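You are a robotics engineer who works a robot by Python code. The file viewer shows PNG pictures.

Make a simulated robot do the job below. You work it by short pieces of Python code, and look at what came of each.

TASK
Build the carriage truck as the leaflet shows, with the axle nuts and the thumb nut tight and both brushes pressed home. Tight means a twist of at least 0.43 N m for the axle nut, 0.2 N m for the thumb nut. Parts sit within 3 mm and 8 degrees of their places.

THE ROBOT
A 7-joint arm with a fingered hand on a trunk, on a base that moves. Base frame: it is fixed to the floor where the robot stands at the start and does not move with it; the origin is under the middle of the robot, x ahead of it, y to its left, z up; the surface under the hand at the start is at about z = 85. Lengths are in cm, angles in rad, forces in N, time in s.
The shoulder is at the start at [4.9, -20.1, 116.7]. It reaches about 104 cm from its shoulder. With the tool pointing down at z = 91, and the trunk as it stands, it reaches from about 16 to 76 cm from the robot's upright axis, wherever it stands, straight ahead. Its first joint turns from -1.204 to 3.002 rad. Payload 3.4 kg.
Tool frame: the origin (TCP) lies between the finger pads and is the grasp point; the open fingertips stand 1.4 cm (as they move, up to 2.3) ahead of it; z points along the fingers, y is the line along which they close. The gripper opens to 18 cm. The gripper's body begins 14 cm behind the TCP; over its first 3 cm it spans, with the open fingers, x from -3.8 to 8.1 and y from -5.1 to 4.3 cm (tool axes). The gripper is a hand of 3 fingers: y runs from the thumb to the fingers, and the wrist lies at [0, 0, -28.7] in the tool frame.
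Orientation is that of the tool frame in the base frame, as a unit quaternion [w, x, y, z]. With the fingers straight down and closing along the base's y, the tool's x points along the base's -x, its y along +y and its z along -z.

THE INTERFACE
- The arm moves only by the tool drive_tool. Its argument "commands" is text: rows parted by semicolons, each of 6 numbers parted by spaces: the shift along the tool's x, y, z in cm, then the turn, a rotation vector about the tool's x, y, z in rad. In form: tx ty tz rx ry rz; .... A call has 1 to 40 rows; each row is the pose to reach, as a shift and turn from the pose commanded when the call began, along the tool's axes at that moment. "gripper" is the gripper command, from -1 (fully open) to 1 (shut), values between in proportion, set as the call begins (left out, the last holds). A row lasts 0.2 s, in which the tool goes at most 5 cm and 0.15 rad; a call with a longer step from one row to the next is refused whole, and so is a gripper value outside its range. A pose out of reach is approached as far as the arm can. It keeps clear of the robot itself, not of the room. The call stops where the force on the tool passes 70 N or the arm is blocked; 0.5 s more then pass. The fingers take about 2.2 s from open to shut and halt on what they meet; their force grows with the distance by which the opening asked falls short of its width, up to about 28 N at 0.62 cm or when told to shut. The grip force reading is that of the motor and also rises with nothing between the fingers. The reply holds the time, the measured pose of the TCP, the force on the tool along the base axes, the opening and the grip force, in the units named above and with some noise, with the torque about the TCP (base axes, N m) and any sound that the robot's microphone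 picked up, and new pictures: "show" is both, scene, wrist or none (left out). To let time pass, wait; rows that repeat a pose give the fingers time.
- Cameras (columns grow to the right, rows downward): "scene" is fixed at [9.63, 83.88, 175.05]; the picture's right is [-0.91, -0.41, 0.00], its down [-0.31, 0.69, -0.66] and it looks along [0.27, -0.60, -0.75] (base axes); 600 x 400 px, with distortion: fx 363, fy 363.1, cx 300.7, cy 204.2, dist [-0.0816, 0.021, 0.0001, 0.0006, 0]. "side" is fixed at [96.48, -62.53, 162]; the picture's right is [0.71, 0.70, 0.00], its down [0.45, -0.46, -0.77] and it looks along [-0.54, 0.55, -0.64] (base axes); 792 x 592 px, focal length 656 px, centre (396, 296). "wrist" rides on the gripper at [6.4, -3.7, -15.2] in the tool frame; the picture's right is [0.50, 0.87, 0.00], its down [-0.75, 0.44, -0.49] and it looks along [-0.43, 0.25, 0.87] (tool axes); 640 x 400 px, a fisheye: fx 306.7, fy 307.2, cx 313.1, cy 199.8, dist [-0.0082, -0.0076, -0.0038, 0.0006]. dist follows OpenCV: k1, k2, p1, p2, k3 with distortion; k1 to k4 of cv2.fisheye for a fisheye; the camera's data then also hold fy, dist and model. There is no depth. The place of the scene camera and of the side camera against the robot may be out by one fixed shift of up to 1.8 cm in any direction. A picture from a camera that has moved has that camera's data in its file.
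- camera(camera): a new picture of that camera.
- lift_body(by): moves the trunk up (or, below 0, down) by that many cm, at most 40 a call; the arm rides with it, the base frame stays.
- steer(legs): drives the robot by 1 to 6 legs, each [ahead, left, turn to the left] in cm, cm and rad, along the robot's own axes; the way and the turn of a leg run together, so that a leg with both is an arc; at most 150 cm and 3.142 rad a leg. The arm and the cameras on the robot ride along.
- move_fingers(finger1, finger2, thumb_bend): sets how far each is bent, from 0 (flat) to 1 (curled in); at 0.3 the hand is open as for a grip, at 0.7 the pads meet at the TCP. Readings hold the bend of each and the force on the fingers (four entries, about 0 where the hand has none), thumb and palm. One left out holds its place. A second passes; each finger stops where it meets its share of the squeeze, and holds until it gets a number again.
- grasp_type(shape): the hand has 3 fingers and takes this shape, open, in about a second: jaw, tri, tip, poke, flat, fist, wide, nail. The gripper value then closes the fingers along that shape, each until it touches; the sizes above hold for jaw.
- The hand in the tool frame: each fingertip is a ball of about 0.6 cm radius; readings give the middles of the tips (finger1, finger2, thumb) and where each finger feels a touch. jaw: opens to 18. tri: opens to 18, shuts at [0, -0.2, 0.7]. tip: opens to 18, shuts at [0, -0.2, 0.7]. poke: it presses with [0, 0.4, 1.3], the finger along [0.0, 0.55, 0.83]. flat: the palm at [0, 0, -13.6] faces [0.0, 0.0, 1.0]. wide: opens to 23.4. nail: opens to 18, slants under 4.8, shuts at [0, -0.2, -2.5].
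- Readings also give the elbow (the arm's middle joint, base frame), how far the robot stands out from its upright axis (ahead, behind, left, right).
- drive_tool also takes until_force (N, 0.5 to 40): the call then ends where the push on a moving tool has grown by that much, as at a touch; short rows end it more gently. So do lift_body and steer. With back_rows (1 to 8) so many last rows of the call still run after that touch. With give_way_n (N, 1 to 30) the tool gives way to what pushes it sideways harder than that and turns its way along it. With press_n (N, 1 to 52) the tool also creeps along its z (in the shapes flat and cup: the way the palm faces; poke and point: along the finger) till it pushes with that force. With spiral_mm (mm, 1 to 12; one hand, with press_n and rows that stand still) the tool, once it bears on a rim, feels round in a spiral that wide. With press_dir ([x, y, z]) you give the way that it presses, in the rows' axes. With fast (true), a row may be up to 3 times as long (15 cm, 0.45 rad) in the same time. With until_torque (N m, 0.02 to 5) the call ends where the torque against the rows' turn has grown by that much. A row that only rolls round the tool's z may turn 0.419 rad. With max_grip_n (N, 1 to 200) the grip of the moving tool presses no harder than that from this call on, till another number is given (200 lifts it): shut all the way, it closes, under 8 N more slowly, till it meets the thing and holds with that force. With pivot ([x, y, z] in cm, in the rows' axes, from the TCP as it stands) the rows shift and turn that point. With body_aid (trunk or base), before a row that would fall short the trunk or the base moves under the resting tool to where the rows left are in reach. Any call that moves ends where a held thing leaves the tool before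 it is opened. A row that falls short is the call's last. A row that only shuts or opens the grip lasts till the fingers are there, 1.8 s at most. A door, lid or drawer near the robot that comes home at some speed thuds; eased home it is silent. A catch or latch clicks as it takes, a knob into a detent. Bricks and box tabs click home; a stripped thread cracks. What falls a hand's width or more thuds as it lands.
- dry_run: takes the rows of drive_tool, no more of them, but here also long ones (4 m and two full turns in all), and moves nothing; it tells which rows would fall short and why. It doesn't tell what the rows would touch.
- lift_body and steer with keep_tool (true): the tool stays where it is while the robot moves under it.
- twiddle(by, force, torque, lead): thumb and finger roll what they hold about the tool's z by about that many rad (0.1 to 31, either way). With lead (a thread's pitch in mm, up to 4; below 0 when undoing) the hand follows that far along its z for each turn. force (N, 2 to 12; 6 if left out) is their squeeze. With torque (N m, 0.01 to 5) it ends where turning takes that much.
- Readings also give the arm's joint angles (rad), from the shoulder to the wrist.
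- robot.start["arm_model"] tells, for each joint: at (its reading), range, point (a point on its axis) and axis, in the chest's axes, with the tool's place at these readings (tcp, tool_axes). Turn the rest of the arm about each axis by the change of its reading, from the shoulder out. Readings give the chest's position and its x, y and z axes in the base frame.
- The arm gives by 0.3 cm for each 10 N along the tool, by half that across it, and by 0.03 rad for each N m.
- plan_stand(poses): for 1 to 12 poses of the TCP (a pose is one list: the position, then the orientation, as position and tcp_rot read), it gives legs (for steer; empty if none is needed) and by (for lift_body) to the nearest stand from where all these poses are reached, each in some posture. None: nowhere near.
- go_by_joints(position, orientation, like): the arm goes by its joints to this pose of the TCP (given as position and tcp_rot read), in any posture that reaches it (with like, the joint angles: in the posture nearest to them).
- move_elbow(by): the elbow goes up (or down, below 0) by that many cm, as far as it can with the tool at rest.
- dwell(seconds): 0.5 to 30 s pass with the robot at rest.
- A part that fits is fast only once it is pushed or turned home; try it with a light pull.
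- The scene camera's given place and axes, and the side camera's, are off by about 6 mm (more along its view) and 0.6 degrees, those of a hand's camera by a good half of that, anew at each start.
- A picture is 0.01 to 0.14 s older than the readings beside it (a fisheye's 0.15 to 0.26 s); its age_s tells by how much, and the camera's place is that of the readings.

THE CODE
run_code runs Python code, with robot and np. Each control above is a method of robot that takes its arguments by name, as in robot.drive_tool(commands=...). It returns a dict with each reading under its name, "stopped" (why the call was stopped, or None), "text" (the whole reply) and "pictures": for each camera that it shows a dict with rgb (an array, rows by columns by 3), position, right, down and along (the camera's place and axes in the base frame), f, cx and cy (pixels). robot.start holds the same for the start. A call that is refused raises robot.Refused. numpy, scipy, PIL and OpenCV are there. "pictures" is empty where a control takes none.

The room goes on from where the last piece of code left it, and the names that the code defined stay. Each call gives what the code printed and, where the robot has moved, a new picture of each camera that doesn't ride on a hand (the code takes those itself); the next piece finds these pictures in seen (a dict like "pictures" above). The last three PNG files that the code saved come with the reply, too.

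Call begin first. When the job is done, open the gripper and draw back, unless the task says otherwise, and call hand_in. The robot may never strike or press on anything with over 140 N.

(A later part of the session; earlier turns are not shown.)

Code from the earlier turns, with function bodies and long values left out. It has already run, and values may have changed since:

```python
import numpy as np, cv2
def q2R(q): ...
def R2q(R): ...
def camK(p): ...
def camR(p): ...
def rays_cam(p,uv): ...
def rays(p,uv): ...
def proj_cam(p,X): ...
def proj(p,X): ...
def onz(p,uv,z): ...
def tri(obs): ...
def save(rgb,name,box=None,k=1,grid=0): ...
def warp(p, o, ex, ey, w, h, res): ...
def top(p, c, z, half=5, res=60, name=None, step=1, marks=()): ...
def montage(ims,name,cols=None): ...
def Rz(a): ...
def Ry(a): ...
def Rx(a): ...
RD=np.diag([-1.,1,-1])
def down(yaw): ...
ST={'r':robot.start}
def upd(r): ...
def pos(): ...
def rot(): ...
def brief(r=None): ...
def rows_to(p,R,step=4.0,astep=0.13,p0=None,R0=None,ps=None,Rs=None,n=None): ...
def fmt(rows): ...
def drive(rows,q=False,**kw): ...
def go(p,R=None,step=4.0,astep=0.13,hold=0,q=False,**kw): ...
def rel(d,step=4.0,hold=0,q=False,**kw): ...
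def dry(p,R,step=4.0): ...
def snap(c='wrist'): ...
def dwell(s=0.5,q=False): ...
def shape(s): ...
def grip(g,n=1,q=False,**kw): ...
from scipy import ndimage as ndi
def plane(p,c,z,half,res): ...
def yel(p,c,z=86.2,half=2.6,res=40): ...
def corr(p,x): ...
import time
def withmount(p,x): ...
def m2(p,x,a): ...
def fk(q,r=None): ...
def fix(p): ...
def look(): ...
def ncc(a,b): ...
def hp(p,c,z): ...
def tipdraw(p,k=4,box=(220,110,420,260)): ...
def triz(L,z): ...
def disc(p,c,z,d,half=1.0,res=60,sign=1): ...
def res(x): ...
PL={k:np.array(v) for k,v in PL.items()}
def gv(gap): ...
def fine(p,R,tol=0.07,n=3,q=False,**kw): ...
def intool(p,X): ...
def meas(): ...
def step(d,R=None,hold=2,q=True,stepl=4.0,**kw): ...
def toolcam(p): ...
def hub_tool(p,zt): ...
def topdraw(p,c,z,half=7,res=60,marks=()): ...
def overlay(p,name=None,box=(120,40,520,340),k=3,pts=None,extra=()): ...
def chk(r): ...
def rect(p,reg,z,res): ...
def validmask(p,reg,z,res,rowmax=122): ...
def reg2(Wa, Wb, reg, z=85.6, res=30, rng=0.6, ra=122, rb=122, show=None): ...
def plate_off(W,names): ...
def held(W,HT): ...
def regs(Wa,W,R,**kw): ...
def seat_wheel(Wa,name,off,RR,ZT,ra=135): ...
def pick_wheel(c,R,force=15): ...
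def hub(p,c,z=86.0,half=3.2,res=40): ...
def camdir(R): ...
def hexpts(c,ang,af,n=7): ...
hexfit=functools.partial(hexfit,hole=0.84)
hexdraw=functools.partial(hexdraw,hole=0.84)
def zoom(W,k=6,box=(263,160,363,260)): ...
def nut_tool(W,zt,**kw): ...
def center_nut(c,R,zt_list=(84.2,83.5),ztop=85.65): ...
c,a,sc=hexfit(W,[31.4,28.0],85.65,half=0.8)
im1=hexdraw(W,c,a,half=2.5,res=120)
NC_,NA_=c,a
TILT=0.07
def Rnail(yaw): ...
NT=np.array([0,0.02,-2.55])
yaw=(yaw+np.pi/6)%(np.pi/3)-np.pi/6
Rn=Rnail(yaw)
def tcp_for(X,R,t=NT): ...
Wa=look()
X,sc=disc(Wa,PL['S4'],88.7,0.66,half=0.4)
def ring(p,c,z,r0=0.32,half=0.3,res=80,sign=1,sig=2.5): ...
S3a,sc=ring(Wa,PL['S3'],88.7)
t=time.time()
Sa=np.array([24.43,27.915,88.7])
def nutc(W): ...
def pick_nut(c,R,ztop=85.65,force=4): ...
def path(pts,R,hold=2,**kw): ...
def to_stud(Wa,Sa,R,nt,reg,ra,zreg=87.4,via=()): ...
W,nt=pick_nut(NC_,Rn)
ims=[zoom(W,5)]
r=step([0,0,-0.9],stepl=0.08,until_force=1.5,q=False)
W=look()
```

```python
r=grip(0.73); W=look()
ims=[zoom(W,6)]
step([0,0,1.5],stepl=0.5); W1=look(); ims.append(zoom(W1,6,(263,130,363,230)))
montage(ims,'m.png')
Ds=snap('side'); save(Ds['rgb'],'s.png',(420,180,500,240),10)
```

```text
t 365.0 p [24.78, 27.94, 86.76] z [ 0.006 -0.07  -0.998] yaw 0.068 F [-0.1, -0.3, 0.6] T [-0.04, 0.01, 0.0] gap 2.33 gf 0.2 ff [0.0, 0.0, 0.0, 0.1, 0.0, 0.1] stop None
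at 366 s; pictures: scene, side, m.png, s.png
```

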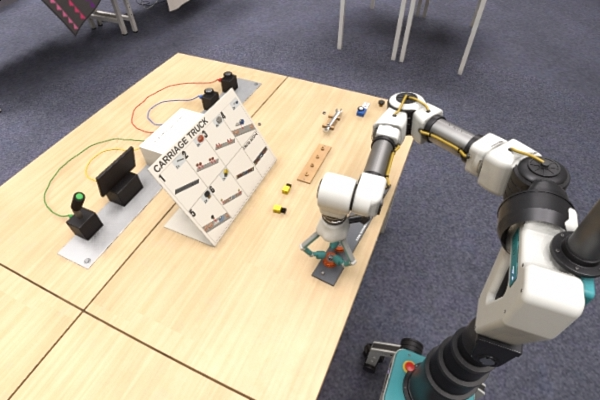

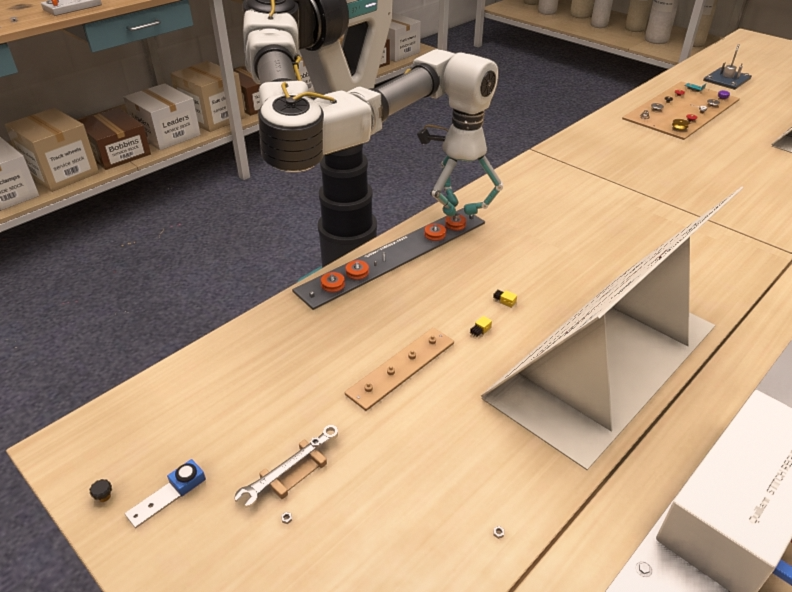

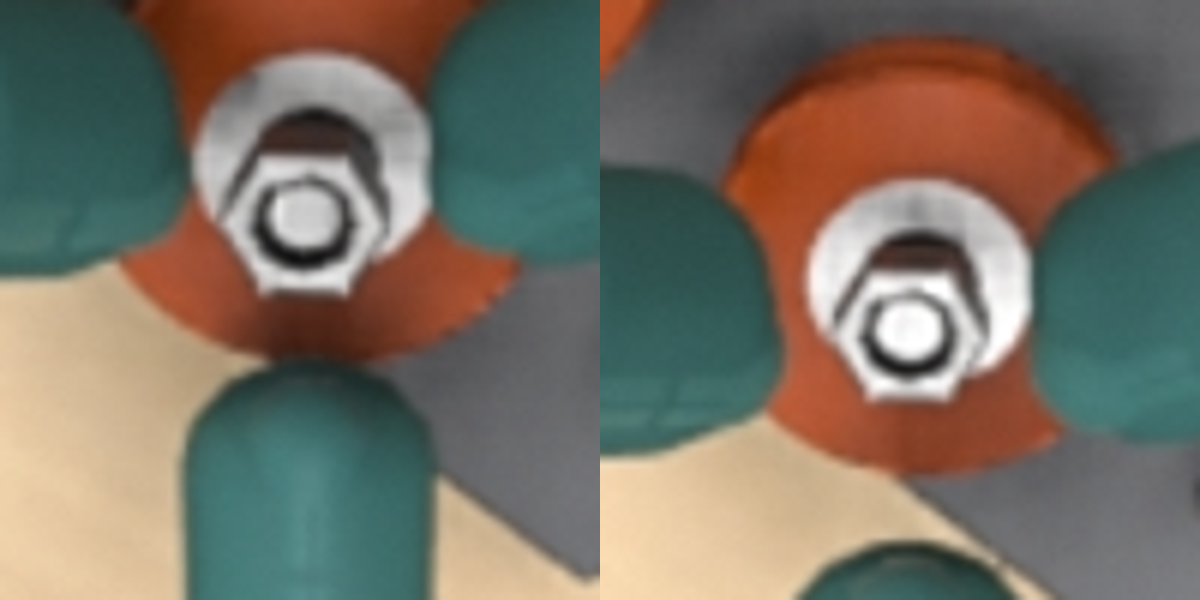

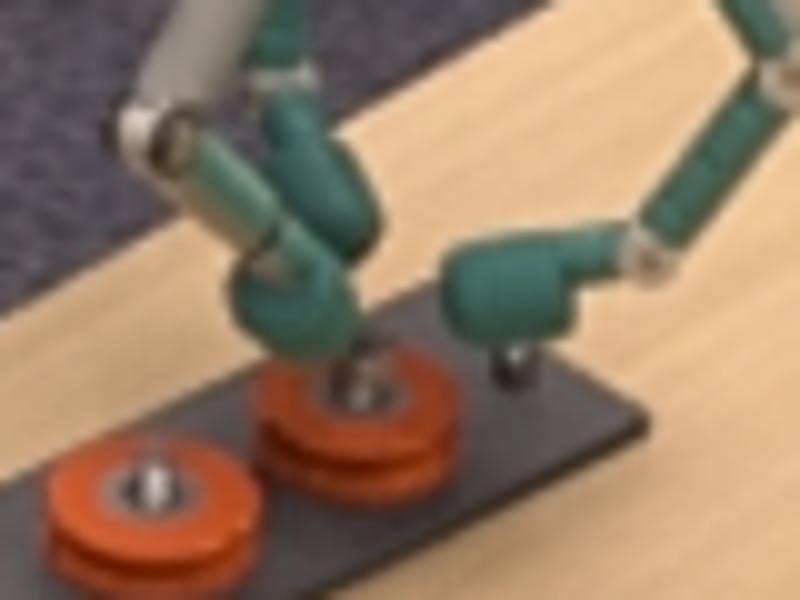

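```python
def nutfit_on(W,c,zs=np.arange(88.0,89.4,0.05)):
    out=[]
    for z in zs:
        X,a,sc=hexfit(W,c,z,half=0.08,wh=0.5); out.append((sc,z,a))
    return max(out)
S_,sc=ring(W1,Sa,88.7,r0=0.31); print(S_,sc)
print(nutfit_on(W1,S_,np.arange(88.5,89.4,0.05)))
step([0,0,5],down(0.07),q=False)
r=shape('tip')
r=grip(0.72,max_grip_n=200); print(r['fingertips'])
go([24.43,27.92,90.6],down(0.07),hold=2)
W=look(); S_,sc=ring(W,Sa,88.7,r0=0.31); c,a,sc=hexfit(W,S_,88.85); print(S_,c,np.degrees(a),sc)
montage([hexdraw(W,c,a,half=2,res=150),top(W,S_,88.7,half=2,res=150,marks=[(S_[0],S_[1],0.31)])],'m.png')
```

```text
[24.53  27.953 88.7  ] 0.31024386587756336
(0.5752609777509969, np.float64(88.89999999999998), 0.5585053606381855)
t 367.5 p [24.57, 27.81, 93.21] z [ 0.002 -0.002 -1.   ] yaw 0.068 F [-0.2, -0.8, -0.4] T [0.01, 0.0, 0.02] gap 2.36 gf 0.2 ff [0.1, 0.0, 0.1, 0.0, 0.0, 0.0] stop None
t 368.4 p [24.57, 27.75, 93.17] z [ 0.002 -0.002 -1.   ] yaw 0.068 F [-0.9, 0.5, 0.7] T [0.0, 0.0, -0.03] gap 17.92 gf 0.1 ff [0.2, 0.0, 0.0, 0.0, 0.1, 0.0] stop None
t 371.0 p [24.57, 27.75, 93.17] z [ 0.002 -0.002 -1.   ] yaw 0.068 F [-0.1, 0.1, 0.0] T [0.02, 0.0, -0.02] gap 1.88 gf 0.1 ff [0.1, 0.1, 0.0, 0.0, 0.0, 0.1] stop None
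[[0.62, 0.32, 0.41], [-0.65, 0.27, 0.29], [0.01, -0.88, 0.4]]
t 371.9 p [24.44, 28.22, 90.75] z [ 0.    -0.002 -1.   ] yaw 0.068 F [-0.4, 1.3, 0.4] T [-0.05, -0.01, 0.03] gap 2.46 gf 0.1 ff [0.0, 0.0, 0.1, 0.0, 0.0, 0.0] stop None
[24.38  27.902 88.7  ] [24.347 27.886 88.85 ] 34.0 0.5785410171442557
at 372 s; pictures: scene, side, m.png
```

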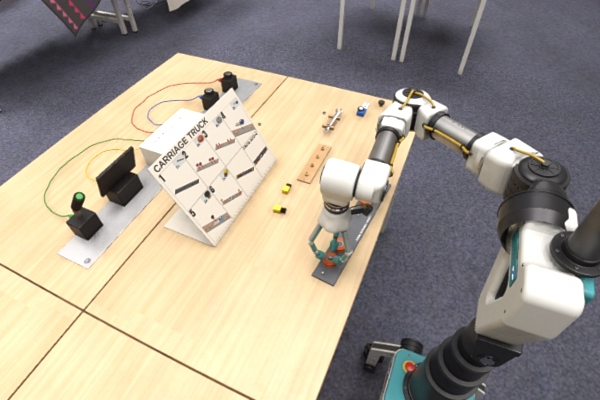

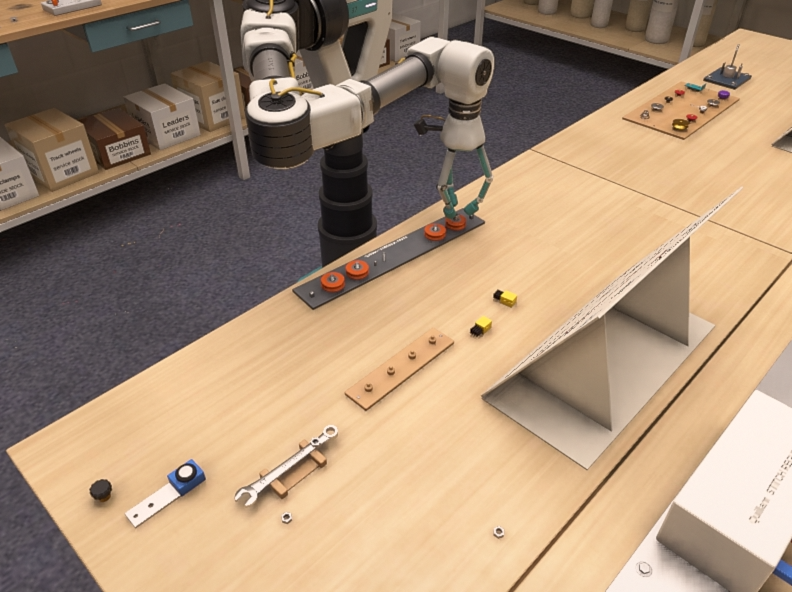

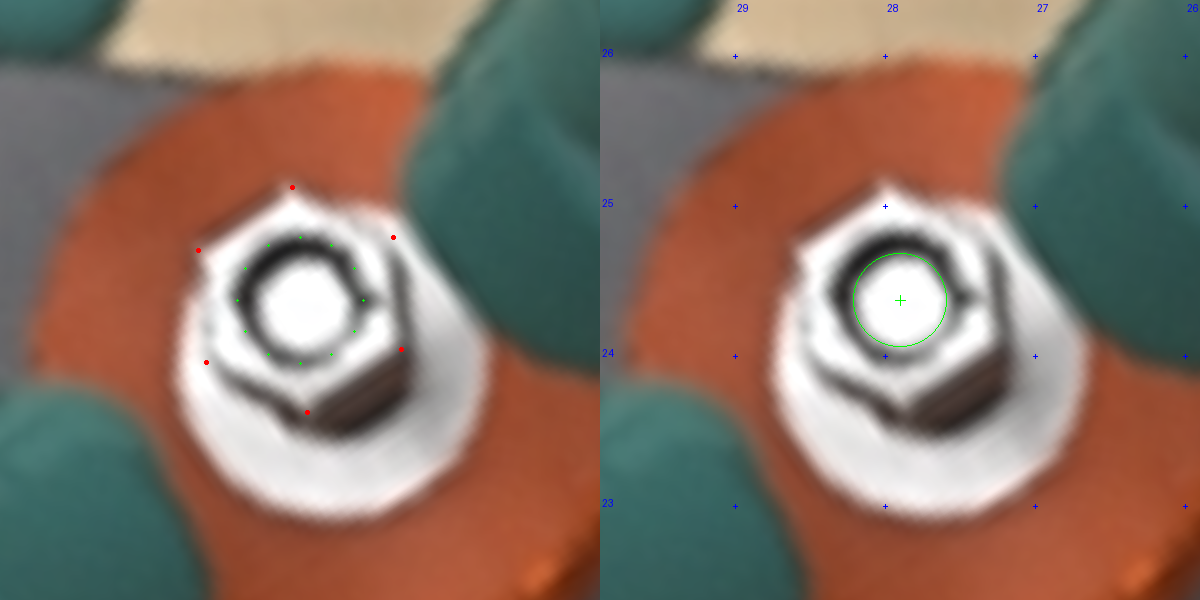

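```python
def center_on(c,ztop,ztcp,R=None,tol=0.05,pre=0.5,off=(0,0,0),**kw):
    c=np.array(c,float); R=rot() if R is None else R
    for h in ([pre,0] if pre else [0]):
        W=look(); c,a,sc=hexfit(W,c,ztop,half=0.4,**kw); e=c-W['TP']-R@np.array(off); e[2]=ztcp+h-W['TP'][2]; step(e,R,until_force=2)
    for it in range(4):
        W=look(); c,a,sc=hexfit(W,c,ztop,half=0.3,**kw); e=c-W['TP']-R@np.array(off); e[2]=ztcp-W['TP'][2]; print(' centre',e,round(np.degrees(a)),round(sc,2))
        if np.hypot(*e[:2])<tol: break
        e[2]=0; step(e)
    return W,c,a
W,c,a=center_on(c,88.82,89.25,down(0.07)); ims=[zoom(W,6,(263,130,363,230))]
print(ST['r']['fingertips'])
r=upd(robot.twiddle(by=3.14,force=5,lead=1.25,torque=0.1)); print(r['text'])
W=look(); ims.append(zoom(W,6,(263,130,363,230))); print(hexfit(W,c,88.76))
montage(ims,'m.png')
```

```text
centre [-0.099  0.035  0.156] 34 0.64
 centre [0.066 0.06  0.059] 34 0.64
 centre [0.109 0.056 0.083] 34 0.64
 centre [-0.059 -0.038  0.134] 34 0.62
[[1.61, 0.87, 0.69], [-1.7, 0.83, 0.66], [0.02, -1.87, 0.76]]
time: 394.5
position: [24.45, 27.7, 89.1]
tcp_rot: [-0.001, -0.035, 0.999, 0.001]
wrist_force: [0.3, 0.4, 0.2]
mean force: [0.14, -0.15, 0.14]
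wrist_torque: [0.01, 0.0, 0.0]
finger_gap: 1.44
finger_force: 0.1
shape: tip
bend: [0.66, 0.66, 0.67]
finger forces: [0.1, 0.1, 0.1, 0.0, 0.1, 0.0]
fingertips: [[1.18, 0.66, 0.78], [-1.23, 0.77, 0.81], [-0.03, -1.39, 0.72]]
joint angles: [1.367, 0.707, -1.388, 2.327, 1.433, -1.716, -0.045]
elbow: [15.25, -7.3, 113.53]
trunk travel left (down, up): [-31.7, 22.5]
robot x, y, heading: [-19.14, 35.51, -0.003]
stands out: [49.4, 29.0, 26.3, 50.4]
chest position: [-16.86, 35.07, 121.0]
chest axes: [[0.9981, 0.0018, -0.0611], [-0.0016, 1.0, 0.0037], [0.0611, -0.0036, 0.9981]]
fingers rolled: 3.142
strokes: 3
(array([24.38 , 27.819, 88.76 ]), 0.7330382858376184, 0.6554963677981631)
at 395 s; pictures: scene, side, m.png
```

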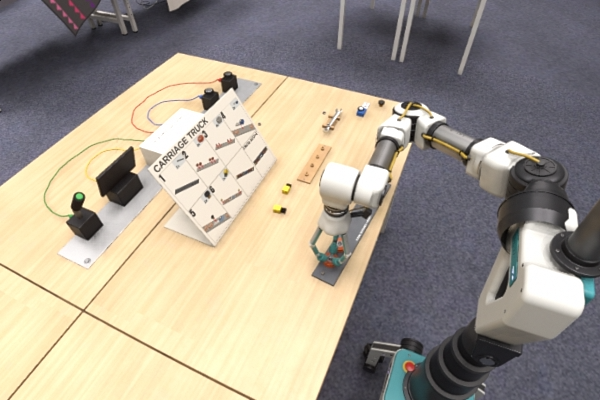

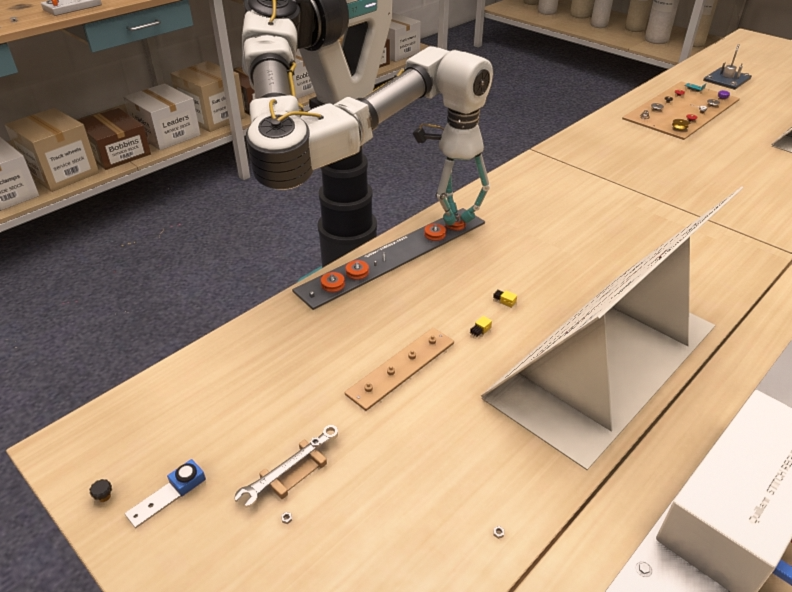

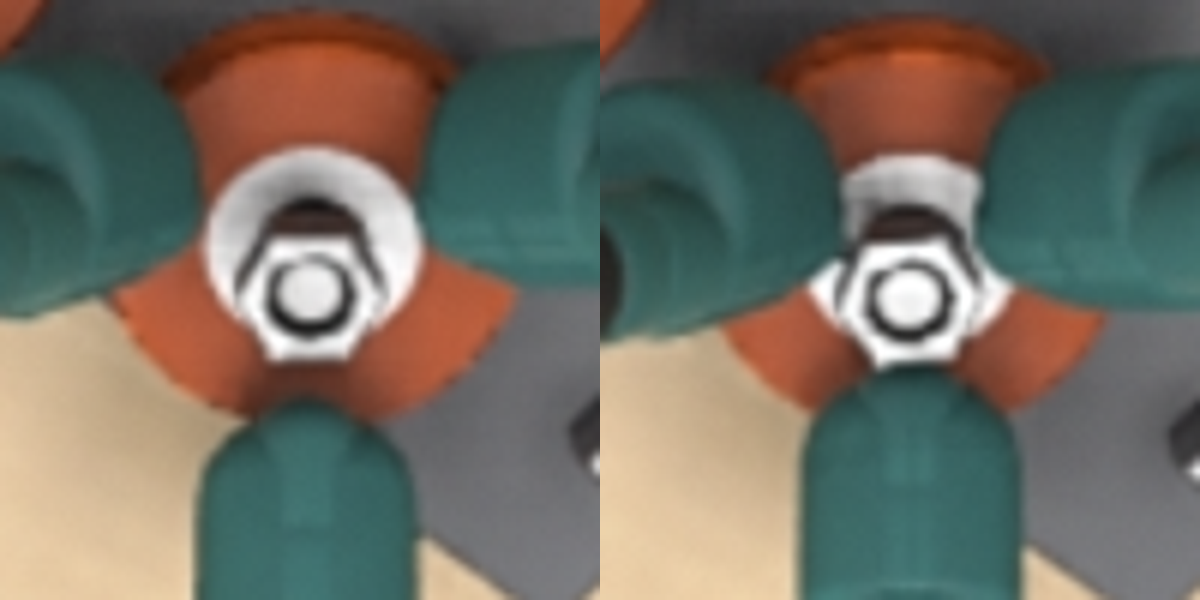

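```python
def nut_height(W,name,z0=87.9,z1=89.1):
    S_,sc=ring(W,PL[name],88.7,r0=0.31,half=0.3)
    best=nutfit_on(W,S_,np.arange(z0,z1,0.04))
    X,a,sc2=hexfit(W,S_,best[1],half=0.1,wh=0.3)
    return S_,X,a
r=upd(robot.twiddle(by=18.85,force=5,lead=1.25,torque=0.1)); print(r['text'])
r=grip(0.72,q=True); W=look(); S_,X,a=nut_height(W,'S4'); print(S_,X,np.degrees(a),intool(W,X))
montage([zoom(W,6,(263,130,363,230)),hexdraw(W,X,a,half=2,res=150)],'m.png')
```

```text
time: 456.2
position: [24.46, 27.86, 88.95]
tcp_rot: [-0.005, 0.957, 0.29, 0.003]
wrist_force: [-0.6, 0.2, 0.6]
mean force: [0.3, 0.2, 0.73]
wrist_torque: [0.0, 0.02, 0.0]
finger_gap: 1.47
finger_force: 0.1
shape: tip
bend: [0.67, 0.67, 0.67]
finger forces: [0.7, 0.1, 0.0, 0.0, 0.1, 0.0]
fingertips: [[1.17, 0.71, 0.7], [-1.23, 0.75, 0.71], [-0.06, -1.36, 0.67]]
touch: [[0.89, 0.79, 1.21], -, -]
joint angles: [1.012, 0.595, -1.023, 2.33, 1.288, -2.016, 2.51]
elbow: [13.17, -3.81, 103.35]
trunk travel left (down, up): [-31.7, 22.5]
robot x, y, heading: [-19.14, 35.51, -0.003]
stands out: [50.0, 29.0, 26.3, 47.8]
chest position: [-16.89, 35.1, 121.03]
chest axes: [[0.9982, 0.0018, -0.0607], [-0.0016, 1.0, 0.0034], [0.0608, -0.0033, 0.9981]]
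fingers rolled: 18.326
strokes: 7
[24.503 27.908 88.7  ] [24.536 27.974 88.82 ] 10.0 [ 0.173 -0.057  0.162]
at 457 s; pictures: scene, side, m.png
```

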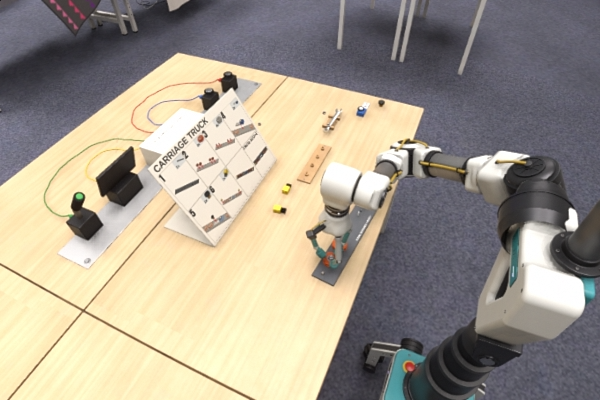

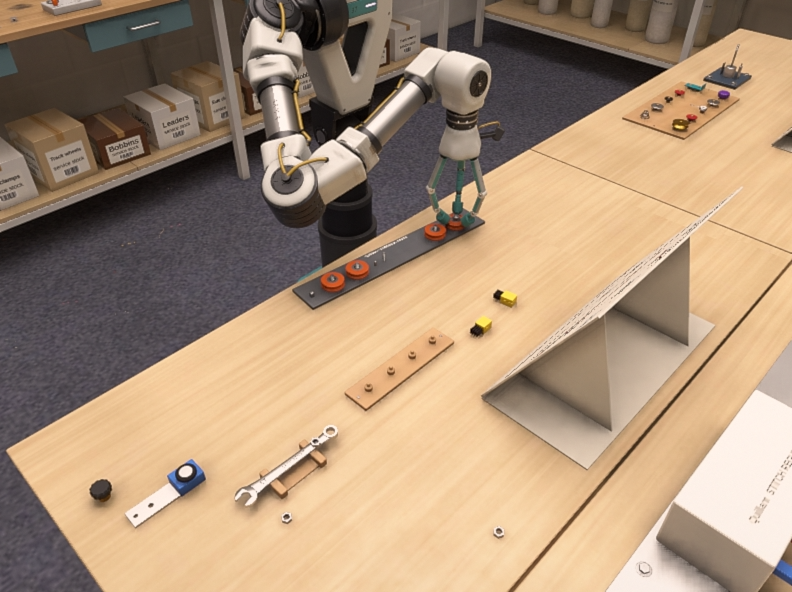

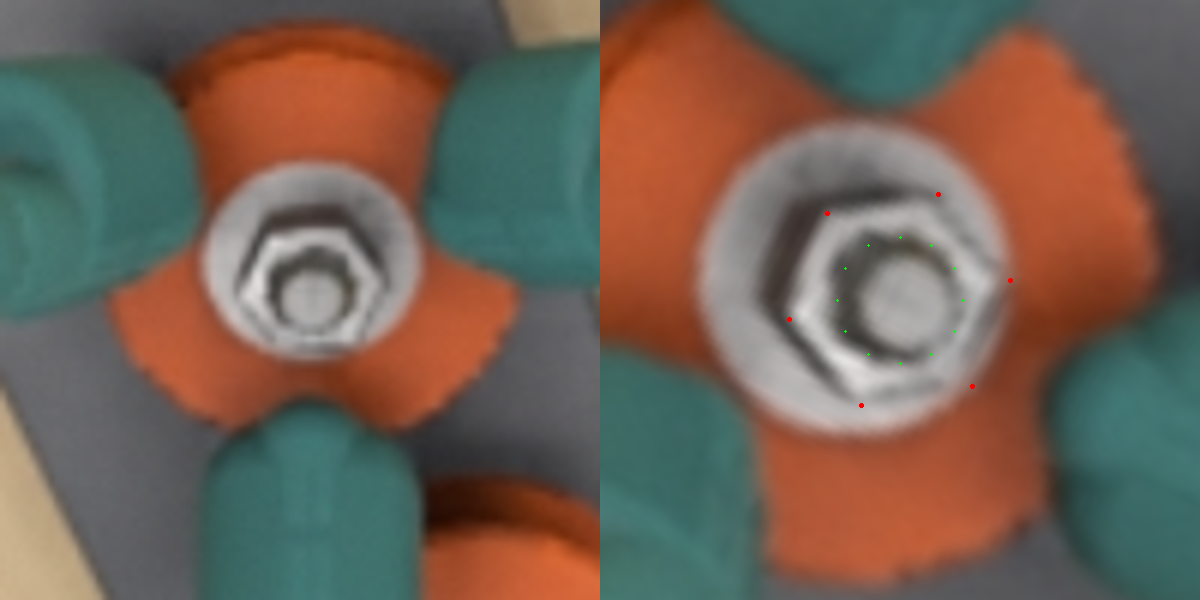

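```python
step([0,0,1.5],stepl=0.8)
r=upd(robot.move_elbow(by=20)); print(r['elbow'],r['joint angles'],r['stopped']); brief(r)
go([24.44,27.92,90.5],down(0.9),hold=2); print(ST['r']['elbow'],ST['r']['joint angles'])
def studfit(W,name,half=0.3):
    return ring(W,PL[name],88.7,r0=0.31,half=half)
def center_stud(name,ztcp,R,tol=0.06,pre=0.6):
    for h in ([pre,0] if pre else [0]):
        W=look(); c,sc=studfit(W,name); e=c-W['TP']; e[2]=ztcp+h-W['TP'][2]; step(e,R,until_force=2)
    for it in range(4):
        W=look(); c,sc=studfit(W,name); e=c-W['TP']; e[2]=ztcp-W['TP'][2]; print(' centre',e,round(sc,2))
        if np.hypot(*e[:2])<tol: break
        e[2]=0; step(e*0.8)
    return W,c
W,c=center_stud('S4',89.05,down(0.9))
r=step([0,0,-0.6],stepl=0.06,until_force=1.5,q=False); print(r.get('touch'))
W=look(); c,sc=studfit(W,'S4')
montage([zoom(W,6,(263,130,363,230)),top(W,c,88.7,half=2,res=150,marks=[(c[0],c[1],0.31)])],'m.png')
```

```text
[15.48, -7.46, 124.34] [1.749, 0.719, -1.759, 2.34, 1.555, -1.424, 2.595] None
t 460.0 p [24.45, 27.83, 90.39] z [ 0.001  0.011 -1.   ] yaw -2.553 F [-1.0, 0.1, 1.2] T [-0.01, -0.02, 0.0] gap 2.65 gf 0.0 ff [0.1, 0.0, 0.0, 0.0, 0.1, 0.0] stop None
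t 462.8 p [24.47, 27.71, 90.59] z [-0.002  0.01  -1.   ] yaw 3.086 F [-0.6, 1.2, -0.7] T [-0.01, 0.0, 0.03] gap 2.65 gf 0.1 ff [0.1, 0.0, 0.0, 0.1, 0.0, 0.0] stop None
[11.4, 9.18, 148.3] [2.492, 0.211, -2.548, 2.311, 2.035, -0.579, 3.026]
 centre [-0.061 -0.035 -1.703] 0.23
 centre [ 0.016 -0.015 -1.64 ] 0.24
t 468.4 p [24.63, 28.01, 90.2] z [-0.02   0.005 -1.   ] yaw 3.032 F [-0.3, -0.3, -0.4] T [-0.01, 0.01, 0.01] gap 2.65 gf 0.0 ff [0.0, 0.1, 0.0, 0.1, 0.0, 0.0] stop None
None
at 468 s; pictures: scene, side, m.png
```

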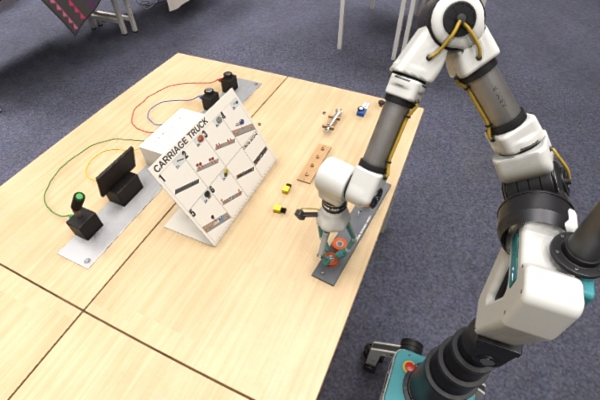

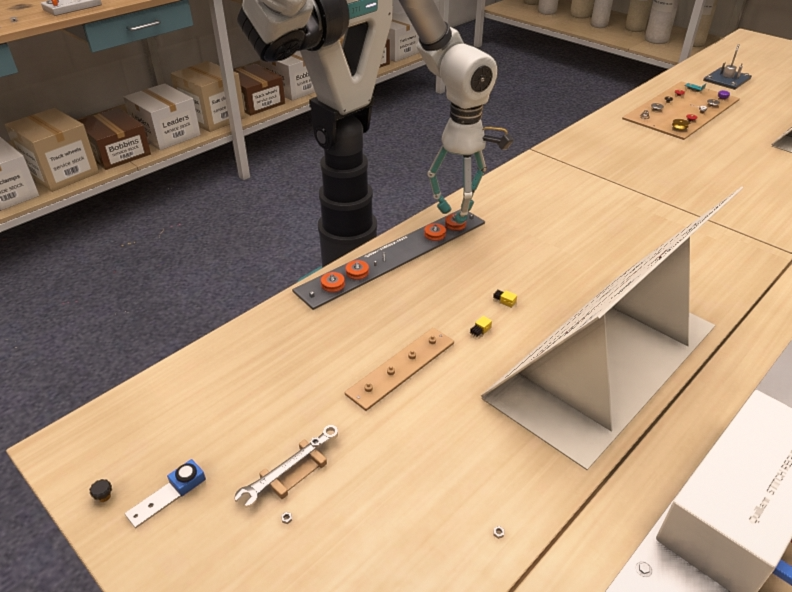

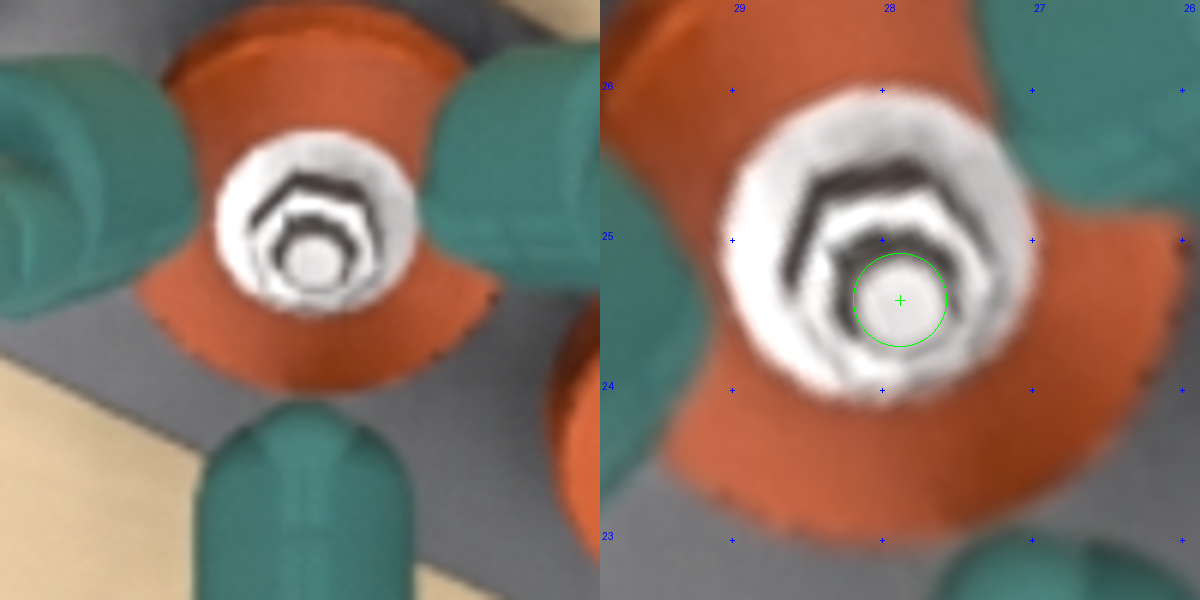

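```python
def yaw_now():
    M=rot()@RD.T; return float(np.arctan2(M[1,0],M[0,0]))
def unwind(yaw,p=None):
    y0=yaw_now(); j=ST['r']['joint angles'][6]
    d=(yaw-y0+np.pi)%(2*np.pi)-np.pi
    d=min([d,d+2*np.pi,d-2*np.pi],key=lambda d:abs(j-d))
    n=int(np.ceil(abs(d)/2.0))
    p=pos() if p is None else p
    for i in range(n): r=go(p,down(y0+d*(i+1)/n),q=True,hold=1)
    brief(); print(ST['r']['joint angles'],ST['r']['elbow'])
step([0,0,1.5])
unwind(0.9)
r=upd(robot.move_elbow(by=124-ST['r']['elbow'][2])); print(r['elbow'],r['joint angles'],r['stopped']); brief(r)
```

```text
t 478.8 p [24.67, 28.09, 91.63] z [-0.003 -0.004 -1.   ] yaw 0.9 F [-0.1, -0.6, -1.2] T [-0.04, 0.05, 0.01] gap 2.65 gf 0.0 ff [0.0, 0.1, 0.0, 0.0, 0.1, 0.0] stop None
[2.112, 0.6, -2.094, 2.325, 1.716, -1.143, -0.881] [14.75, -4.12, 135.22]
[15.83, -7.09, 124.94] [1.761, 0.703, -1.735, 2.323, 1.593, -1.45, -0.857] None
t 480.3 p [24.71, 28.1, 91.58] z [-0.003 -0.004 -1.   ] yaw 0.9 F [-0.4, 0.1, -0.9] T [0.04, -0.02, -0.02] gap 2.65 gf 0.0 ff [0.1, 0.1, 0.1, 0.1, 0.0, 0.0] stop None
at 480 s; pictures: scene, side
```

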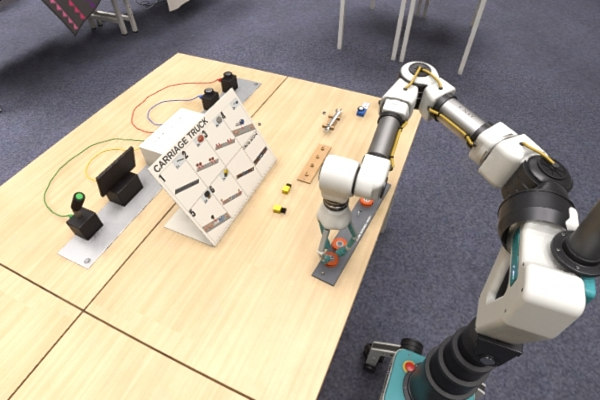

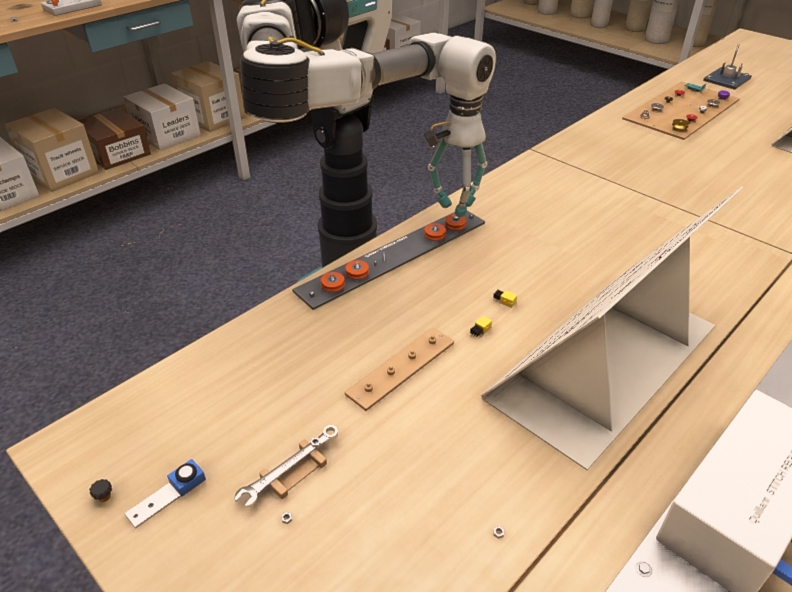

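```python
W,c=center_stud('S4',89.15,down(0.9))
r=step([0,0,-0.6],stepl=0.06,until_force=1.5,q=False); print(r.get('touch'),r['fingertips'])
step([0,0,0.12],q=False)
r=upd(robot.twiddle(by=12.6,force=5,lead=1.25,torque=0.1)); print(r['text'])
r=grip(0.72,q=True); W=look(); c,sc=studfit(W,'S4'); print(intool(W,c))
montage([zoom(W,6,(263,130,363,230)),top(W,c,88.7,half=2,res=150,marks=[(c[0],c[1],0.31)])],'m.png')
```

```text
centre [-0.041 -0.056  0.072] 0.24
 centre [-0.02  -0.035  0.085] 0.22
t 484.9 p [24.46, 27.75, 88.91] z [ 0.005  0.003 -1.   ] yaw 0.898 F [0.1, -0.6, 1.3] T [-0.02, -0.02, -0.06] gap 2.59 gf 0.1 ff [1.1, 0.1, 0.0, 0.0, 0.1, 0.0] stop stopped in row 6: the force on the tool changed by as much as was asked; the commanded pose now lies on the row's line, as far along as the tool got
[[1.7, 0.92, 1.48], None, None] [[1.58, 0.9, 0.65], [-1.7, 0.93, 0.7], [0.0, -1.97, 0.7]]
t 485.6 p [24.51, 27.77, 89.06] z [ 0.004  0.002 -1.   ] yaw 0.898 F [0.7, -0.3, 0.2] T [0.05, -0.01, -0.01] gap 2.57 gf 0.1 ff [0.0, 0.0, 0.1, 0.0, 0.0, 0.0] stop None
time: 501.4
position: [24.42, 27.84, 89.64]
tcp_rot: [-0.002, -0.272, 0.962, 0.0]
wrist_force: [-0.1, 0.4, 1.0]
mean force: [1.21, 0.69, 0.77]
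wrist_torque: [0.02, -0.01, 0.02]
finger_gap: 0.28
finger_force: 5.1
shape: tip
bend: [0.7, 0.7, 0.71]
finger forces: [4.7, 4.3, 0.0, 0.0, 4.5, 0.0]
fingertips: [[0.68, 0.45, 0.71], [-0.63, 0.39, 0.71], [-0.03, -0.53, 0.71]]
touch: [[0.44, 0.54, 1.3], [-0.68, 0.15, 1.23], [0.23, -0.53, 1.16]]
joint angles: [1.58, 0.721, -1.609, 2.327, 1.497, -1.548, -0.513]
elbow: [15.8, -7.63, 119.69]
trunk travel left (down, up): [-31.9, 22.3]
robot x, y, heading: [-19.14, 35.51, -0.003]
stands out: [47.9, 28.9, 26.3, 50.3]
chest position: [-17.01, 35.03, 121.26]
chest axes: [[0.9982, 0.0018, -0.0595], [-0.0016, 1.0, 0.0035], [0.0595, -0.0034, 0.9982]]
fingers rolled: 3.491
strokes: 2
stopped: the grip shut on nothing
[0.017 0.022 0.854]
at 502 s; pictures: scene, side, m.png
```

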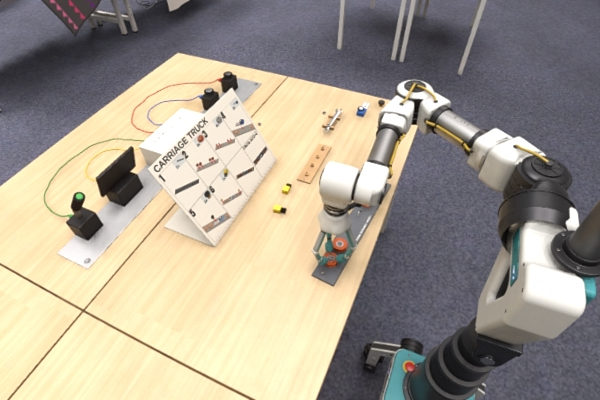

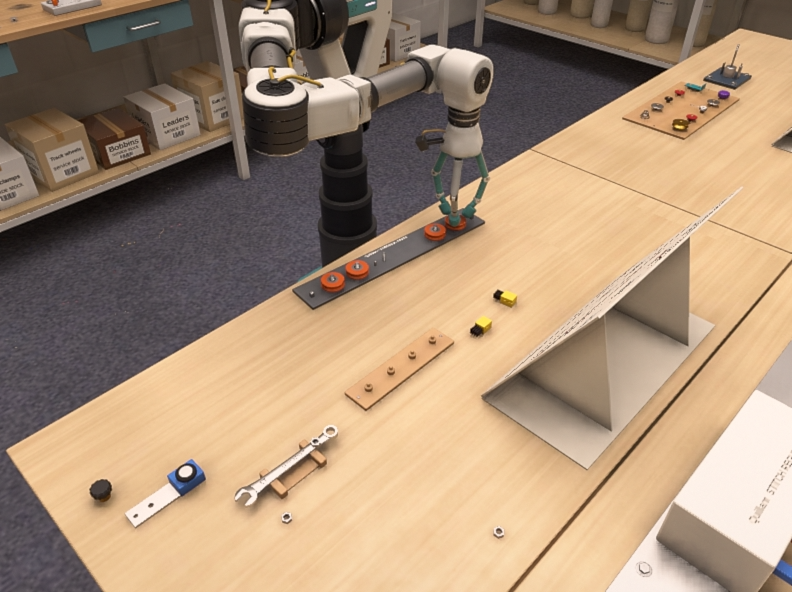

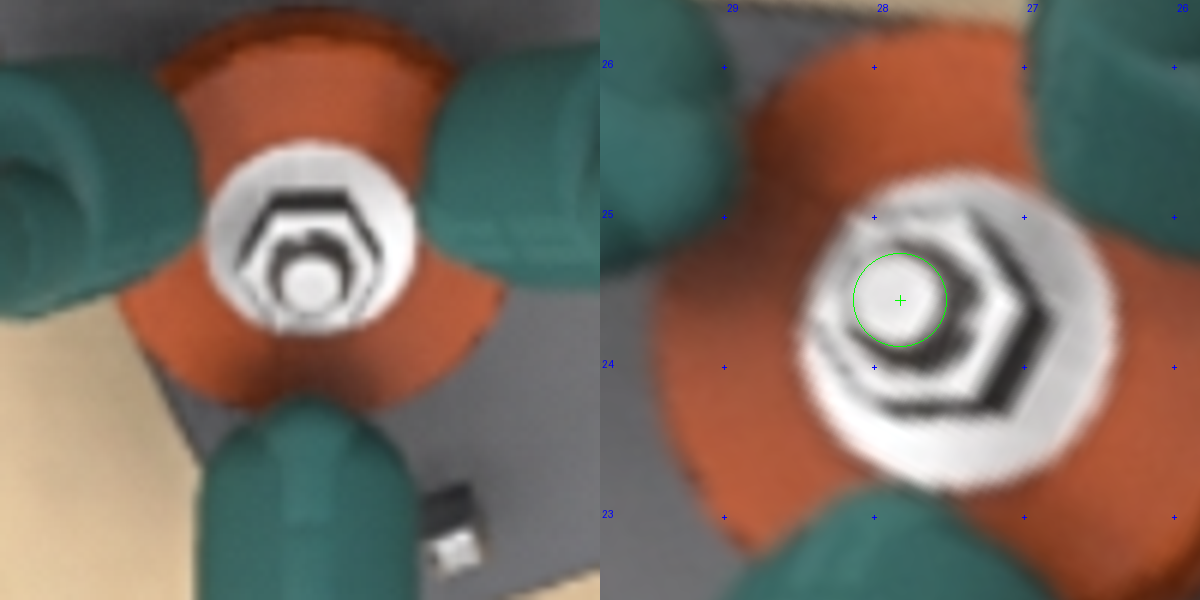

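```python
def rollrows(a,st=0.35,dz=0):
    n=int(np.ceil(abs(a)/st)); return [np.array([0,0,dz*(i+1)/n,0,0,a*(i+1)/n]) for i in range(n)]
def nut_ang(W,name,ztop=88.25):
    c,sc=studfit(W,name)
    best=None
    for z in np.arange(88.0,88.95,0.08):
        X,a,s_=hexfit(W,c,z,half=0.04,wh=0.5)
        if best is None or s_>best[0]: best=(s_,z,a)
    return c,best[1],best[2],best[0]
def stroke(a=4.19,grip_n=4,press=5,tq=0.08,st=0.35):
    drive([np.zeros(6)]*4,press_n=3,q=True)
    r=drive([np.zeros(6)]*4,gripper=1,max_grip_n=grip_n,press_n=press,q=True); g0=r['finger_gap']; y0=yaw_now(); j0=r['joint angles'][6]
    r=drive(rollrows(a,st),press_n=press,until_torque=tq,q=True)
    print('stroke: gap',g0,r['finger_gap'],'z',r['position'][2],'turned',round(r['joint angles'][6]-j0,2),'F',r['wrist_force'],'T',r['wrist_torque'],r['finger forces'],r['stopped'])
    r2=grip(0.74,q=True); step([0,0,0.35],hold=1)
    return r
unwind(1.6)
W=look(); c,z,a,sc=nut_ang(W,'S4'); print(c,z,np.degrees(a),sc)
def flat_yaw(a,near):
    y=a-np.pi/6; return y+np.round((near-y)/(np.pi/3))*np.pi/3
yw=flat_yaw(a,1.7); unwind(yw)
W,c=center_stud('S4',89.15,down(yw),pre=0)
r=stroke()
W=look(); c,z,a,sc=nut_ang(W,'S4'); print(c,z,np.degrees(a),sc,intool(W,c)); print(ST['r']['joint angles'],ST['r']['elbow'])
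montage([zoom(W,6,(263,130,363,230)),hexdraw(W,np.r_[c[:2],z],a,half=2,res=150)],'m.png')
```

```text
t 504.8 p [24.57, 27.82, 89.48] z [ 0.004 -0.001 -1.   ] yaw 1.596 F [-0.2, -0.4, 0.0] T [0.0, 0.02, -0.01] gap 2.56 gf 0.1 ff [0.0, 0.0, 0.0, 0.0, 0.1, 0.1] stop None
[1.59, 0.721, -1.627, 2.33, 1.487, -1.538, -1.553] [15.73, -7.42, 119.94]
[24.528 27.808 88.7  ] 88.71999999999998 0.0 0.48907781044856247
t 505.6 p [24.58, 27.8, 89.47] z [-0.     0.006 -1.   ] yaw 1.575 F [0.7, -0.2, 0.3] T [-0.03, -0.01, 0.02] gap 2.56 gf 0.0 ff [0.1, 0.0, 0.0, 0.1, 0.0, 0.1] stop None
[1.588, 0.726, -1.623, 2.33, 1.491, -1.532, -1.538] [15.76, -7.68, 119.92]
 centre [-0.057  0.047 -0.076] 0.22
 centre [ 0.028 -0.048  0.001] 0.22
stroke: gap 1.3 1.23 z 88.93 turned 4.16 F [-0.6, -2.5, 3.7] T [0.0, 0.06, 0.03] [3.6, 4.2, 0.2, 0.0, 6.5, 0.0] None
[24.465 27.908 88.7  ] 88.55999999999999 0.0 0.4808614917371504 [ 0.043 -0.003  0.394]
[1.379, 0.703, -1.414, 2.32, 1.429, -1.702, 2.637] [15.3, -7.09, 114.08]
at 516 s; pictures: scene, side, m.png
```

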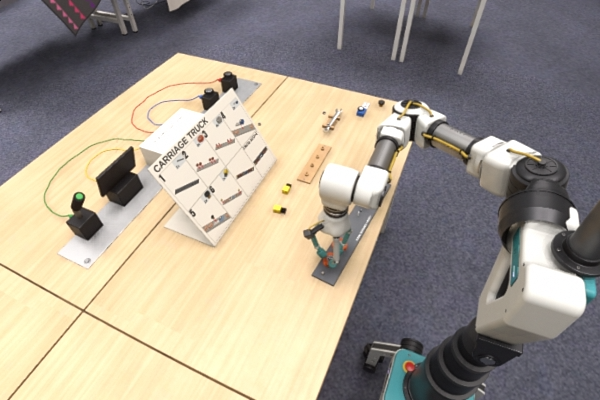

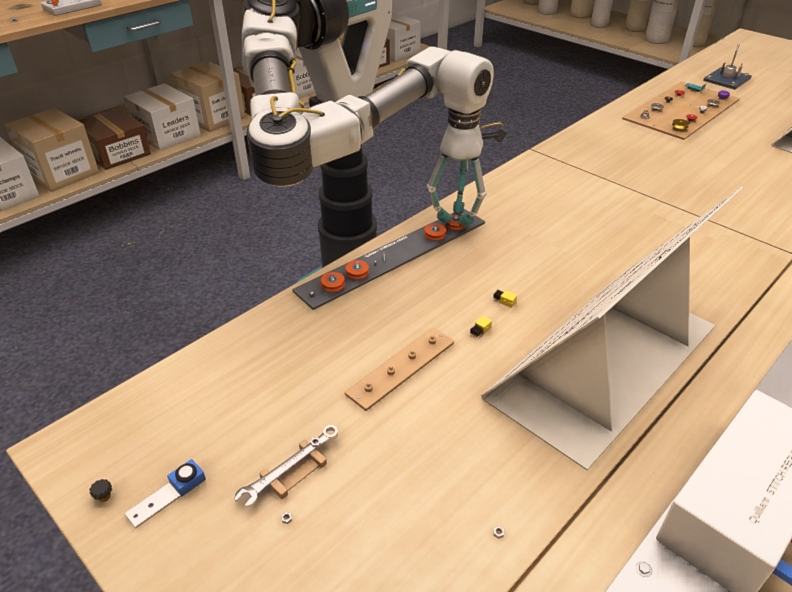

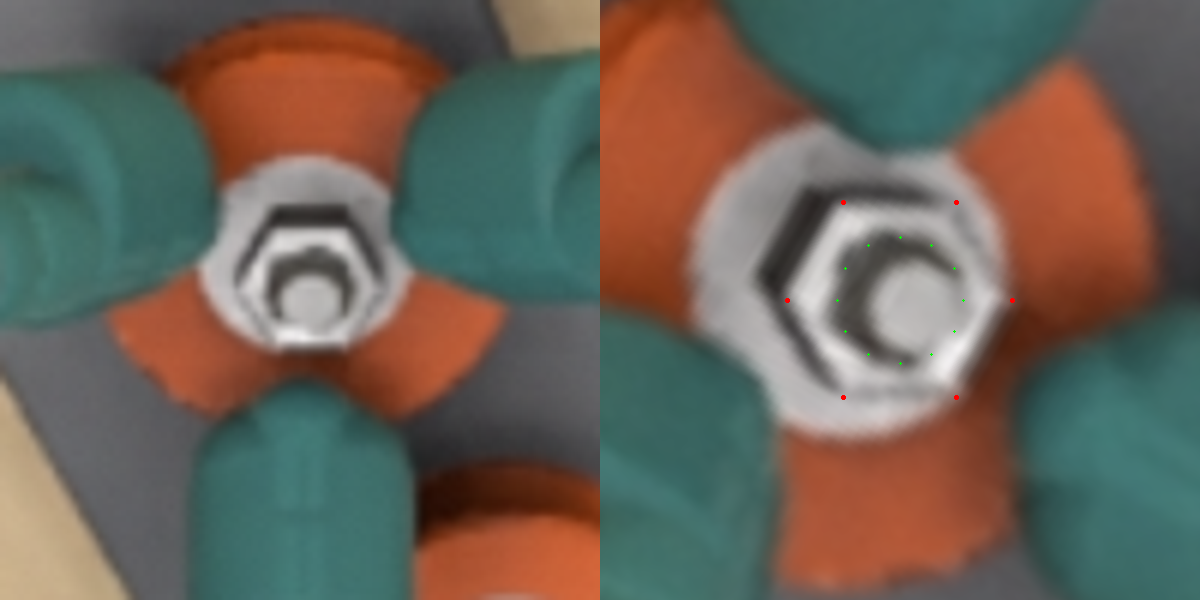

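```python
def nut_ang(W,name,ztop=88.25):
    c,sc=studfit(W,name)
    X,a,s_=hexfit(W,c,ztop,half=0.14,wh=0.0)
    v=(c-W['position']); t=v[:2]/-v[2]
    dz=-(X-c)[:2]@t/(t@t)*-1
    return c,ztop+(X-c)[:2]@t/(t@t),a,s_,X
def elbow_fix(z=123):
    e=ST['r']['elbow'][2]
    if abs(e-z)>5:
        r=upd(robot.move_elbow(by=z-e))
def rewind(a_nut,near=1.6):
    yw=flat_yaw(a_nut,near); j=ST['r']['joint angles'][6]; y0=yaw_now()
    d=(yw-y0+np.pi)%(2*np.pi)-np.pi; d=min([d,d+2*np.pi,d-2*np.pi],key=lambda d:abs(j-d))
    if abs(d)>0.01:
        rows=rollrows(-d,0.4); drive(rows+[rows[-1]],q=True)
    return yw
def run_nut(name,n,ims,a_=3.75,near=1.6,ztop=88.25,**kw):
    for i in range(n):
        W=look(); c,z,a,sc,X=nut_ang(W,name,ztop)
        yw=rewind(a,near); elbow_fix()
        W,c=center_stud(name,89.2,down(yw),pre=0,tol=0.08)
        c,z0,a0,sc,X=nut_ang(W,name,ztop); y0=yaw_now()
        r=stroke(a_,**kw)
        W=look(); c,z,a,sc,X=nut_ang(W,name,ztop)
        lag=(np.degrees((a-a0)-(yaw_now()-y0))+30)%60-30
        print('== nut top',round(z0,2),round(z,2),'angle',round(np.degrees(a0)),round(np.degrees(a)),'lag',round(lag),'elbow',ST['r']['elbow'][2])
        ims.append(hexdraw(W,X,a,half=1.4,res=140))
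        if r['stopped'] or abs(lag)>12: break
ims=[]; run_nut('S4',4,ims); montage(ims,'m.png')
```

```text
centre [ 0.021  0.015 -0.06 ] 0.21
stroke: gap 0.96 0.87 z 88.9 turned 3.73 F [-9.1, 4.0, 4.8] T [0.04, 0.07, 0.06] [10.2, 3.6, 0.1, 0.1, 4.8, 0.0] None
== nut top 88.51 87.98 angle 0 10 lag -16 elbow 117.1
at 529 s; pictures: scene, side, m.png
```

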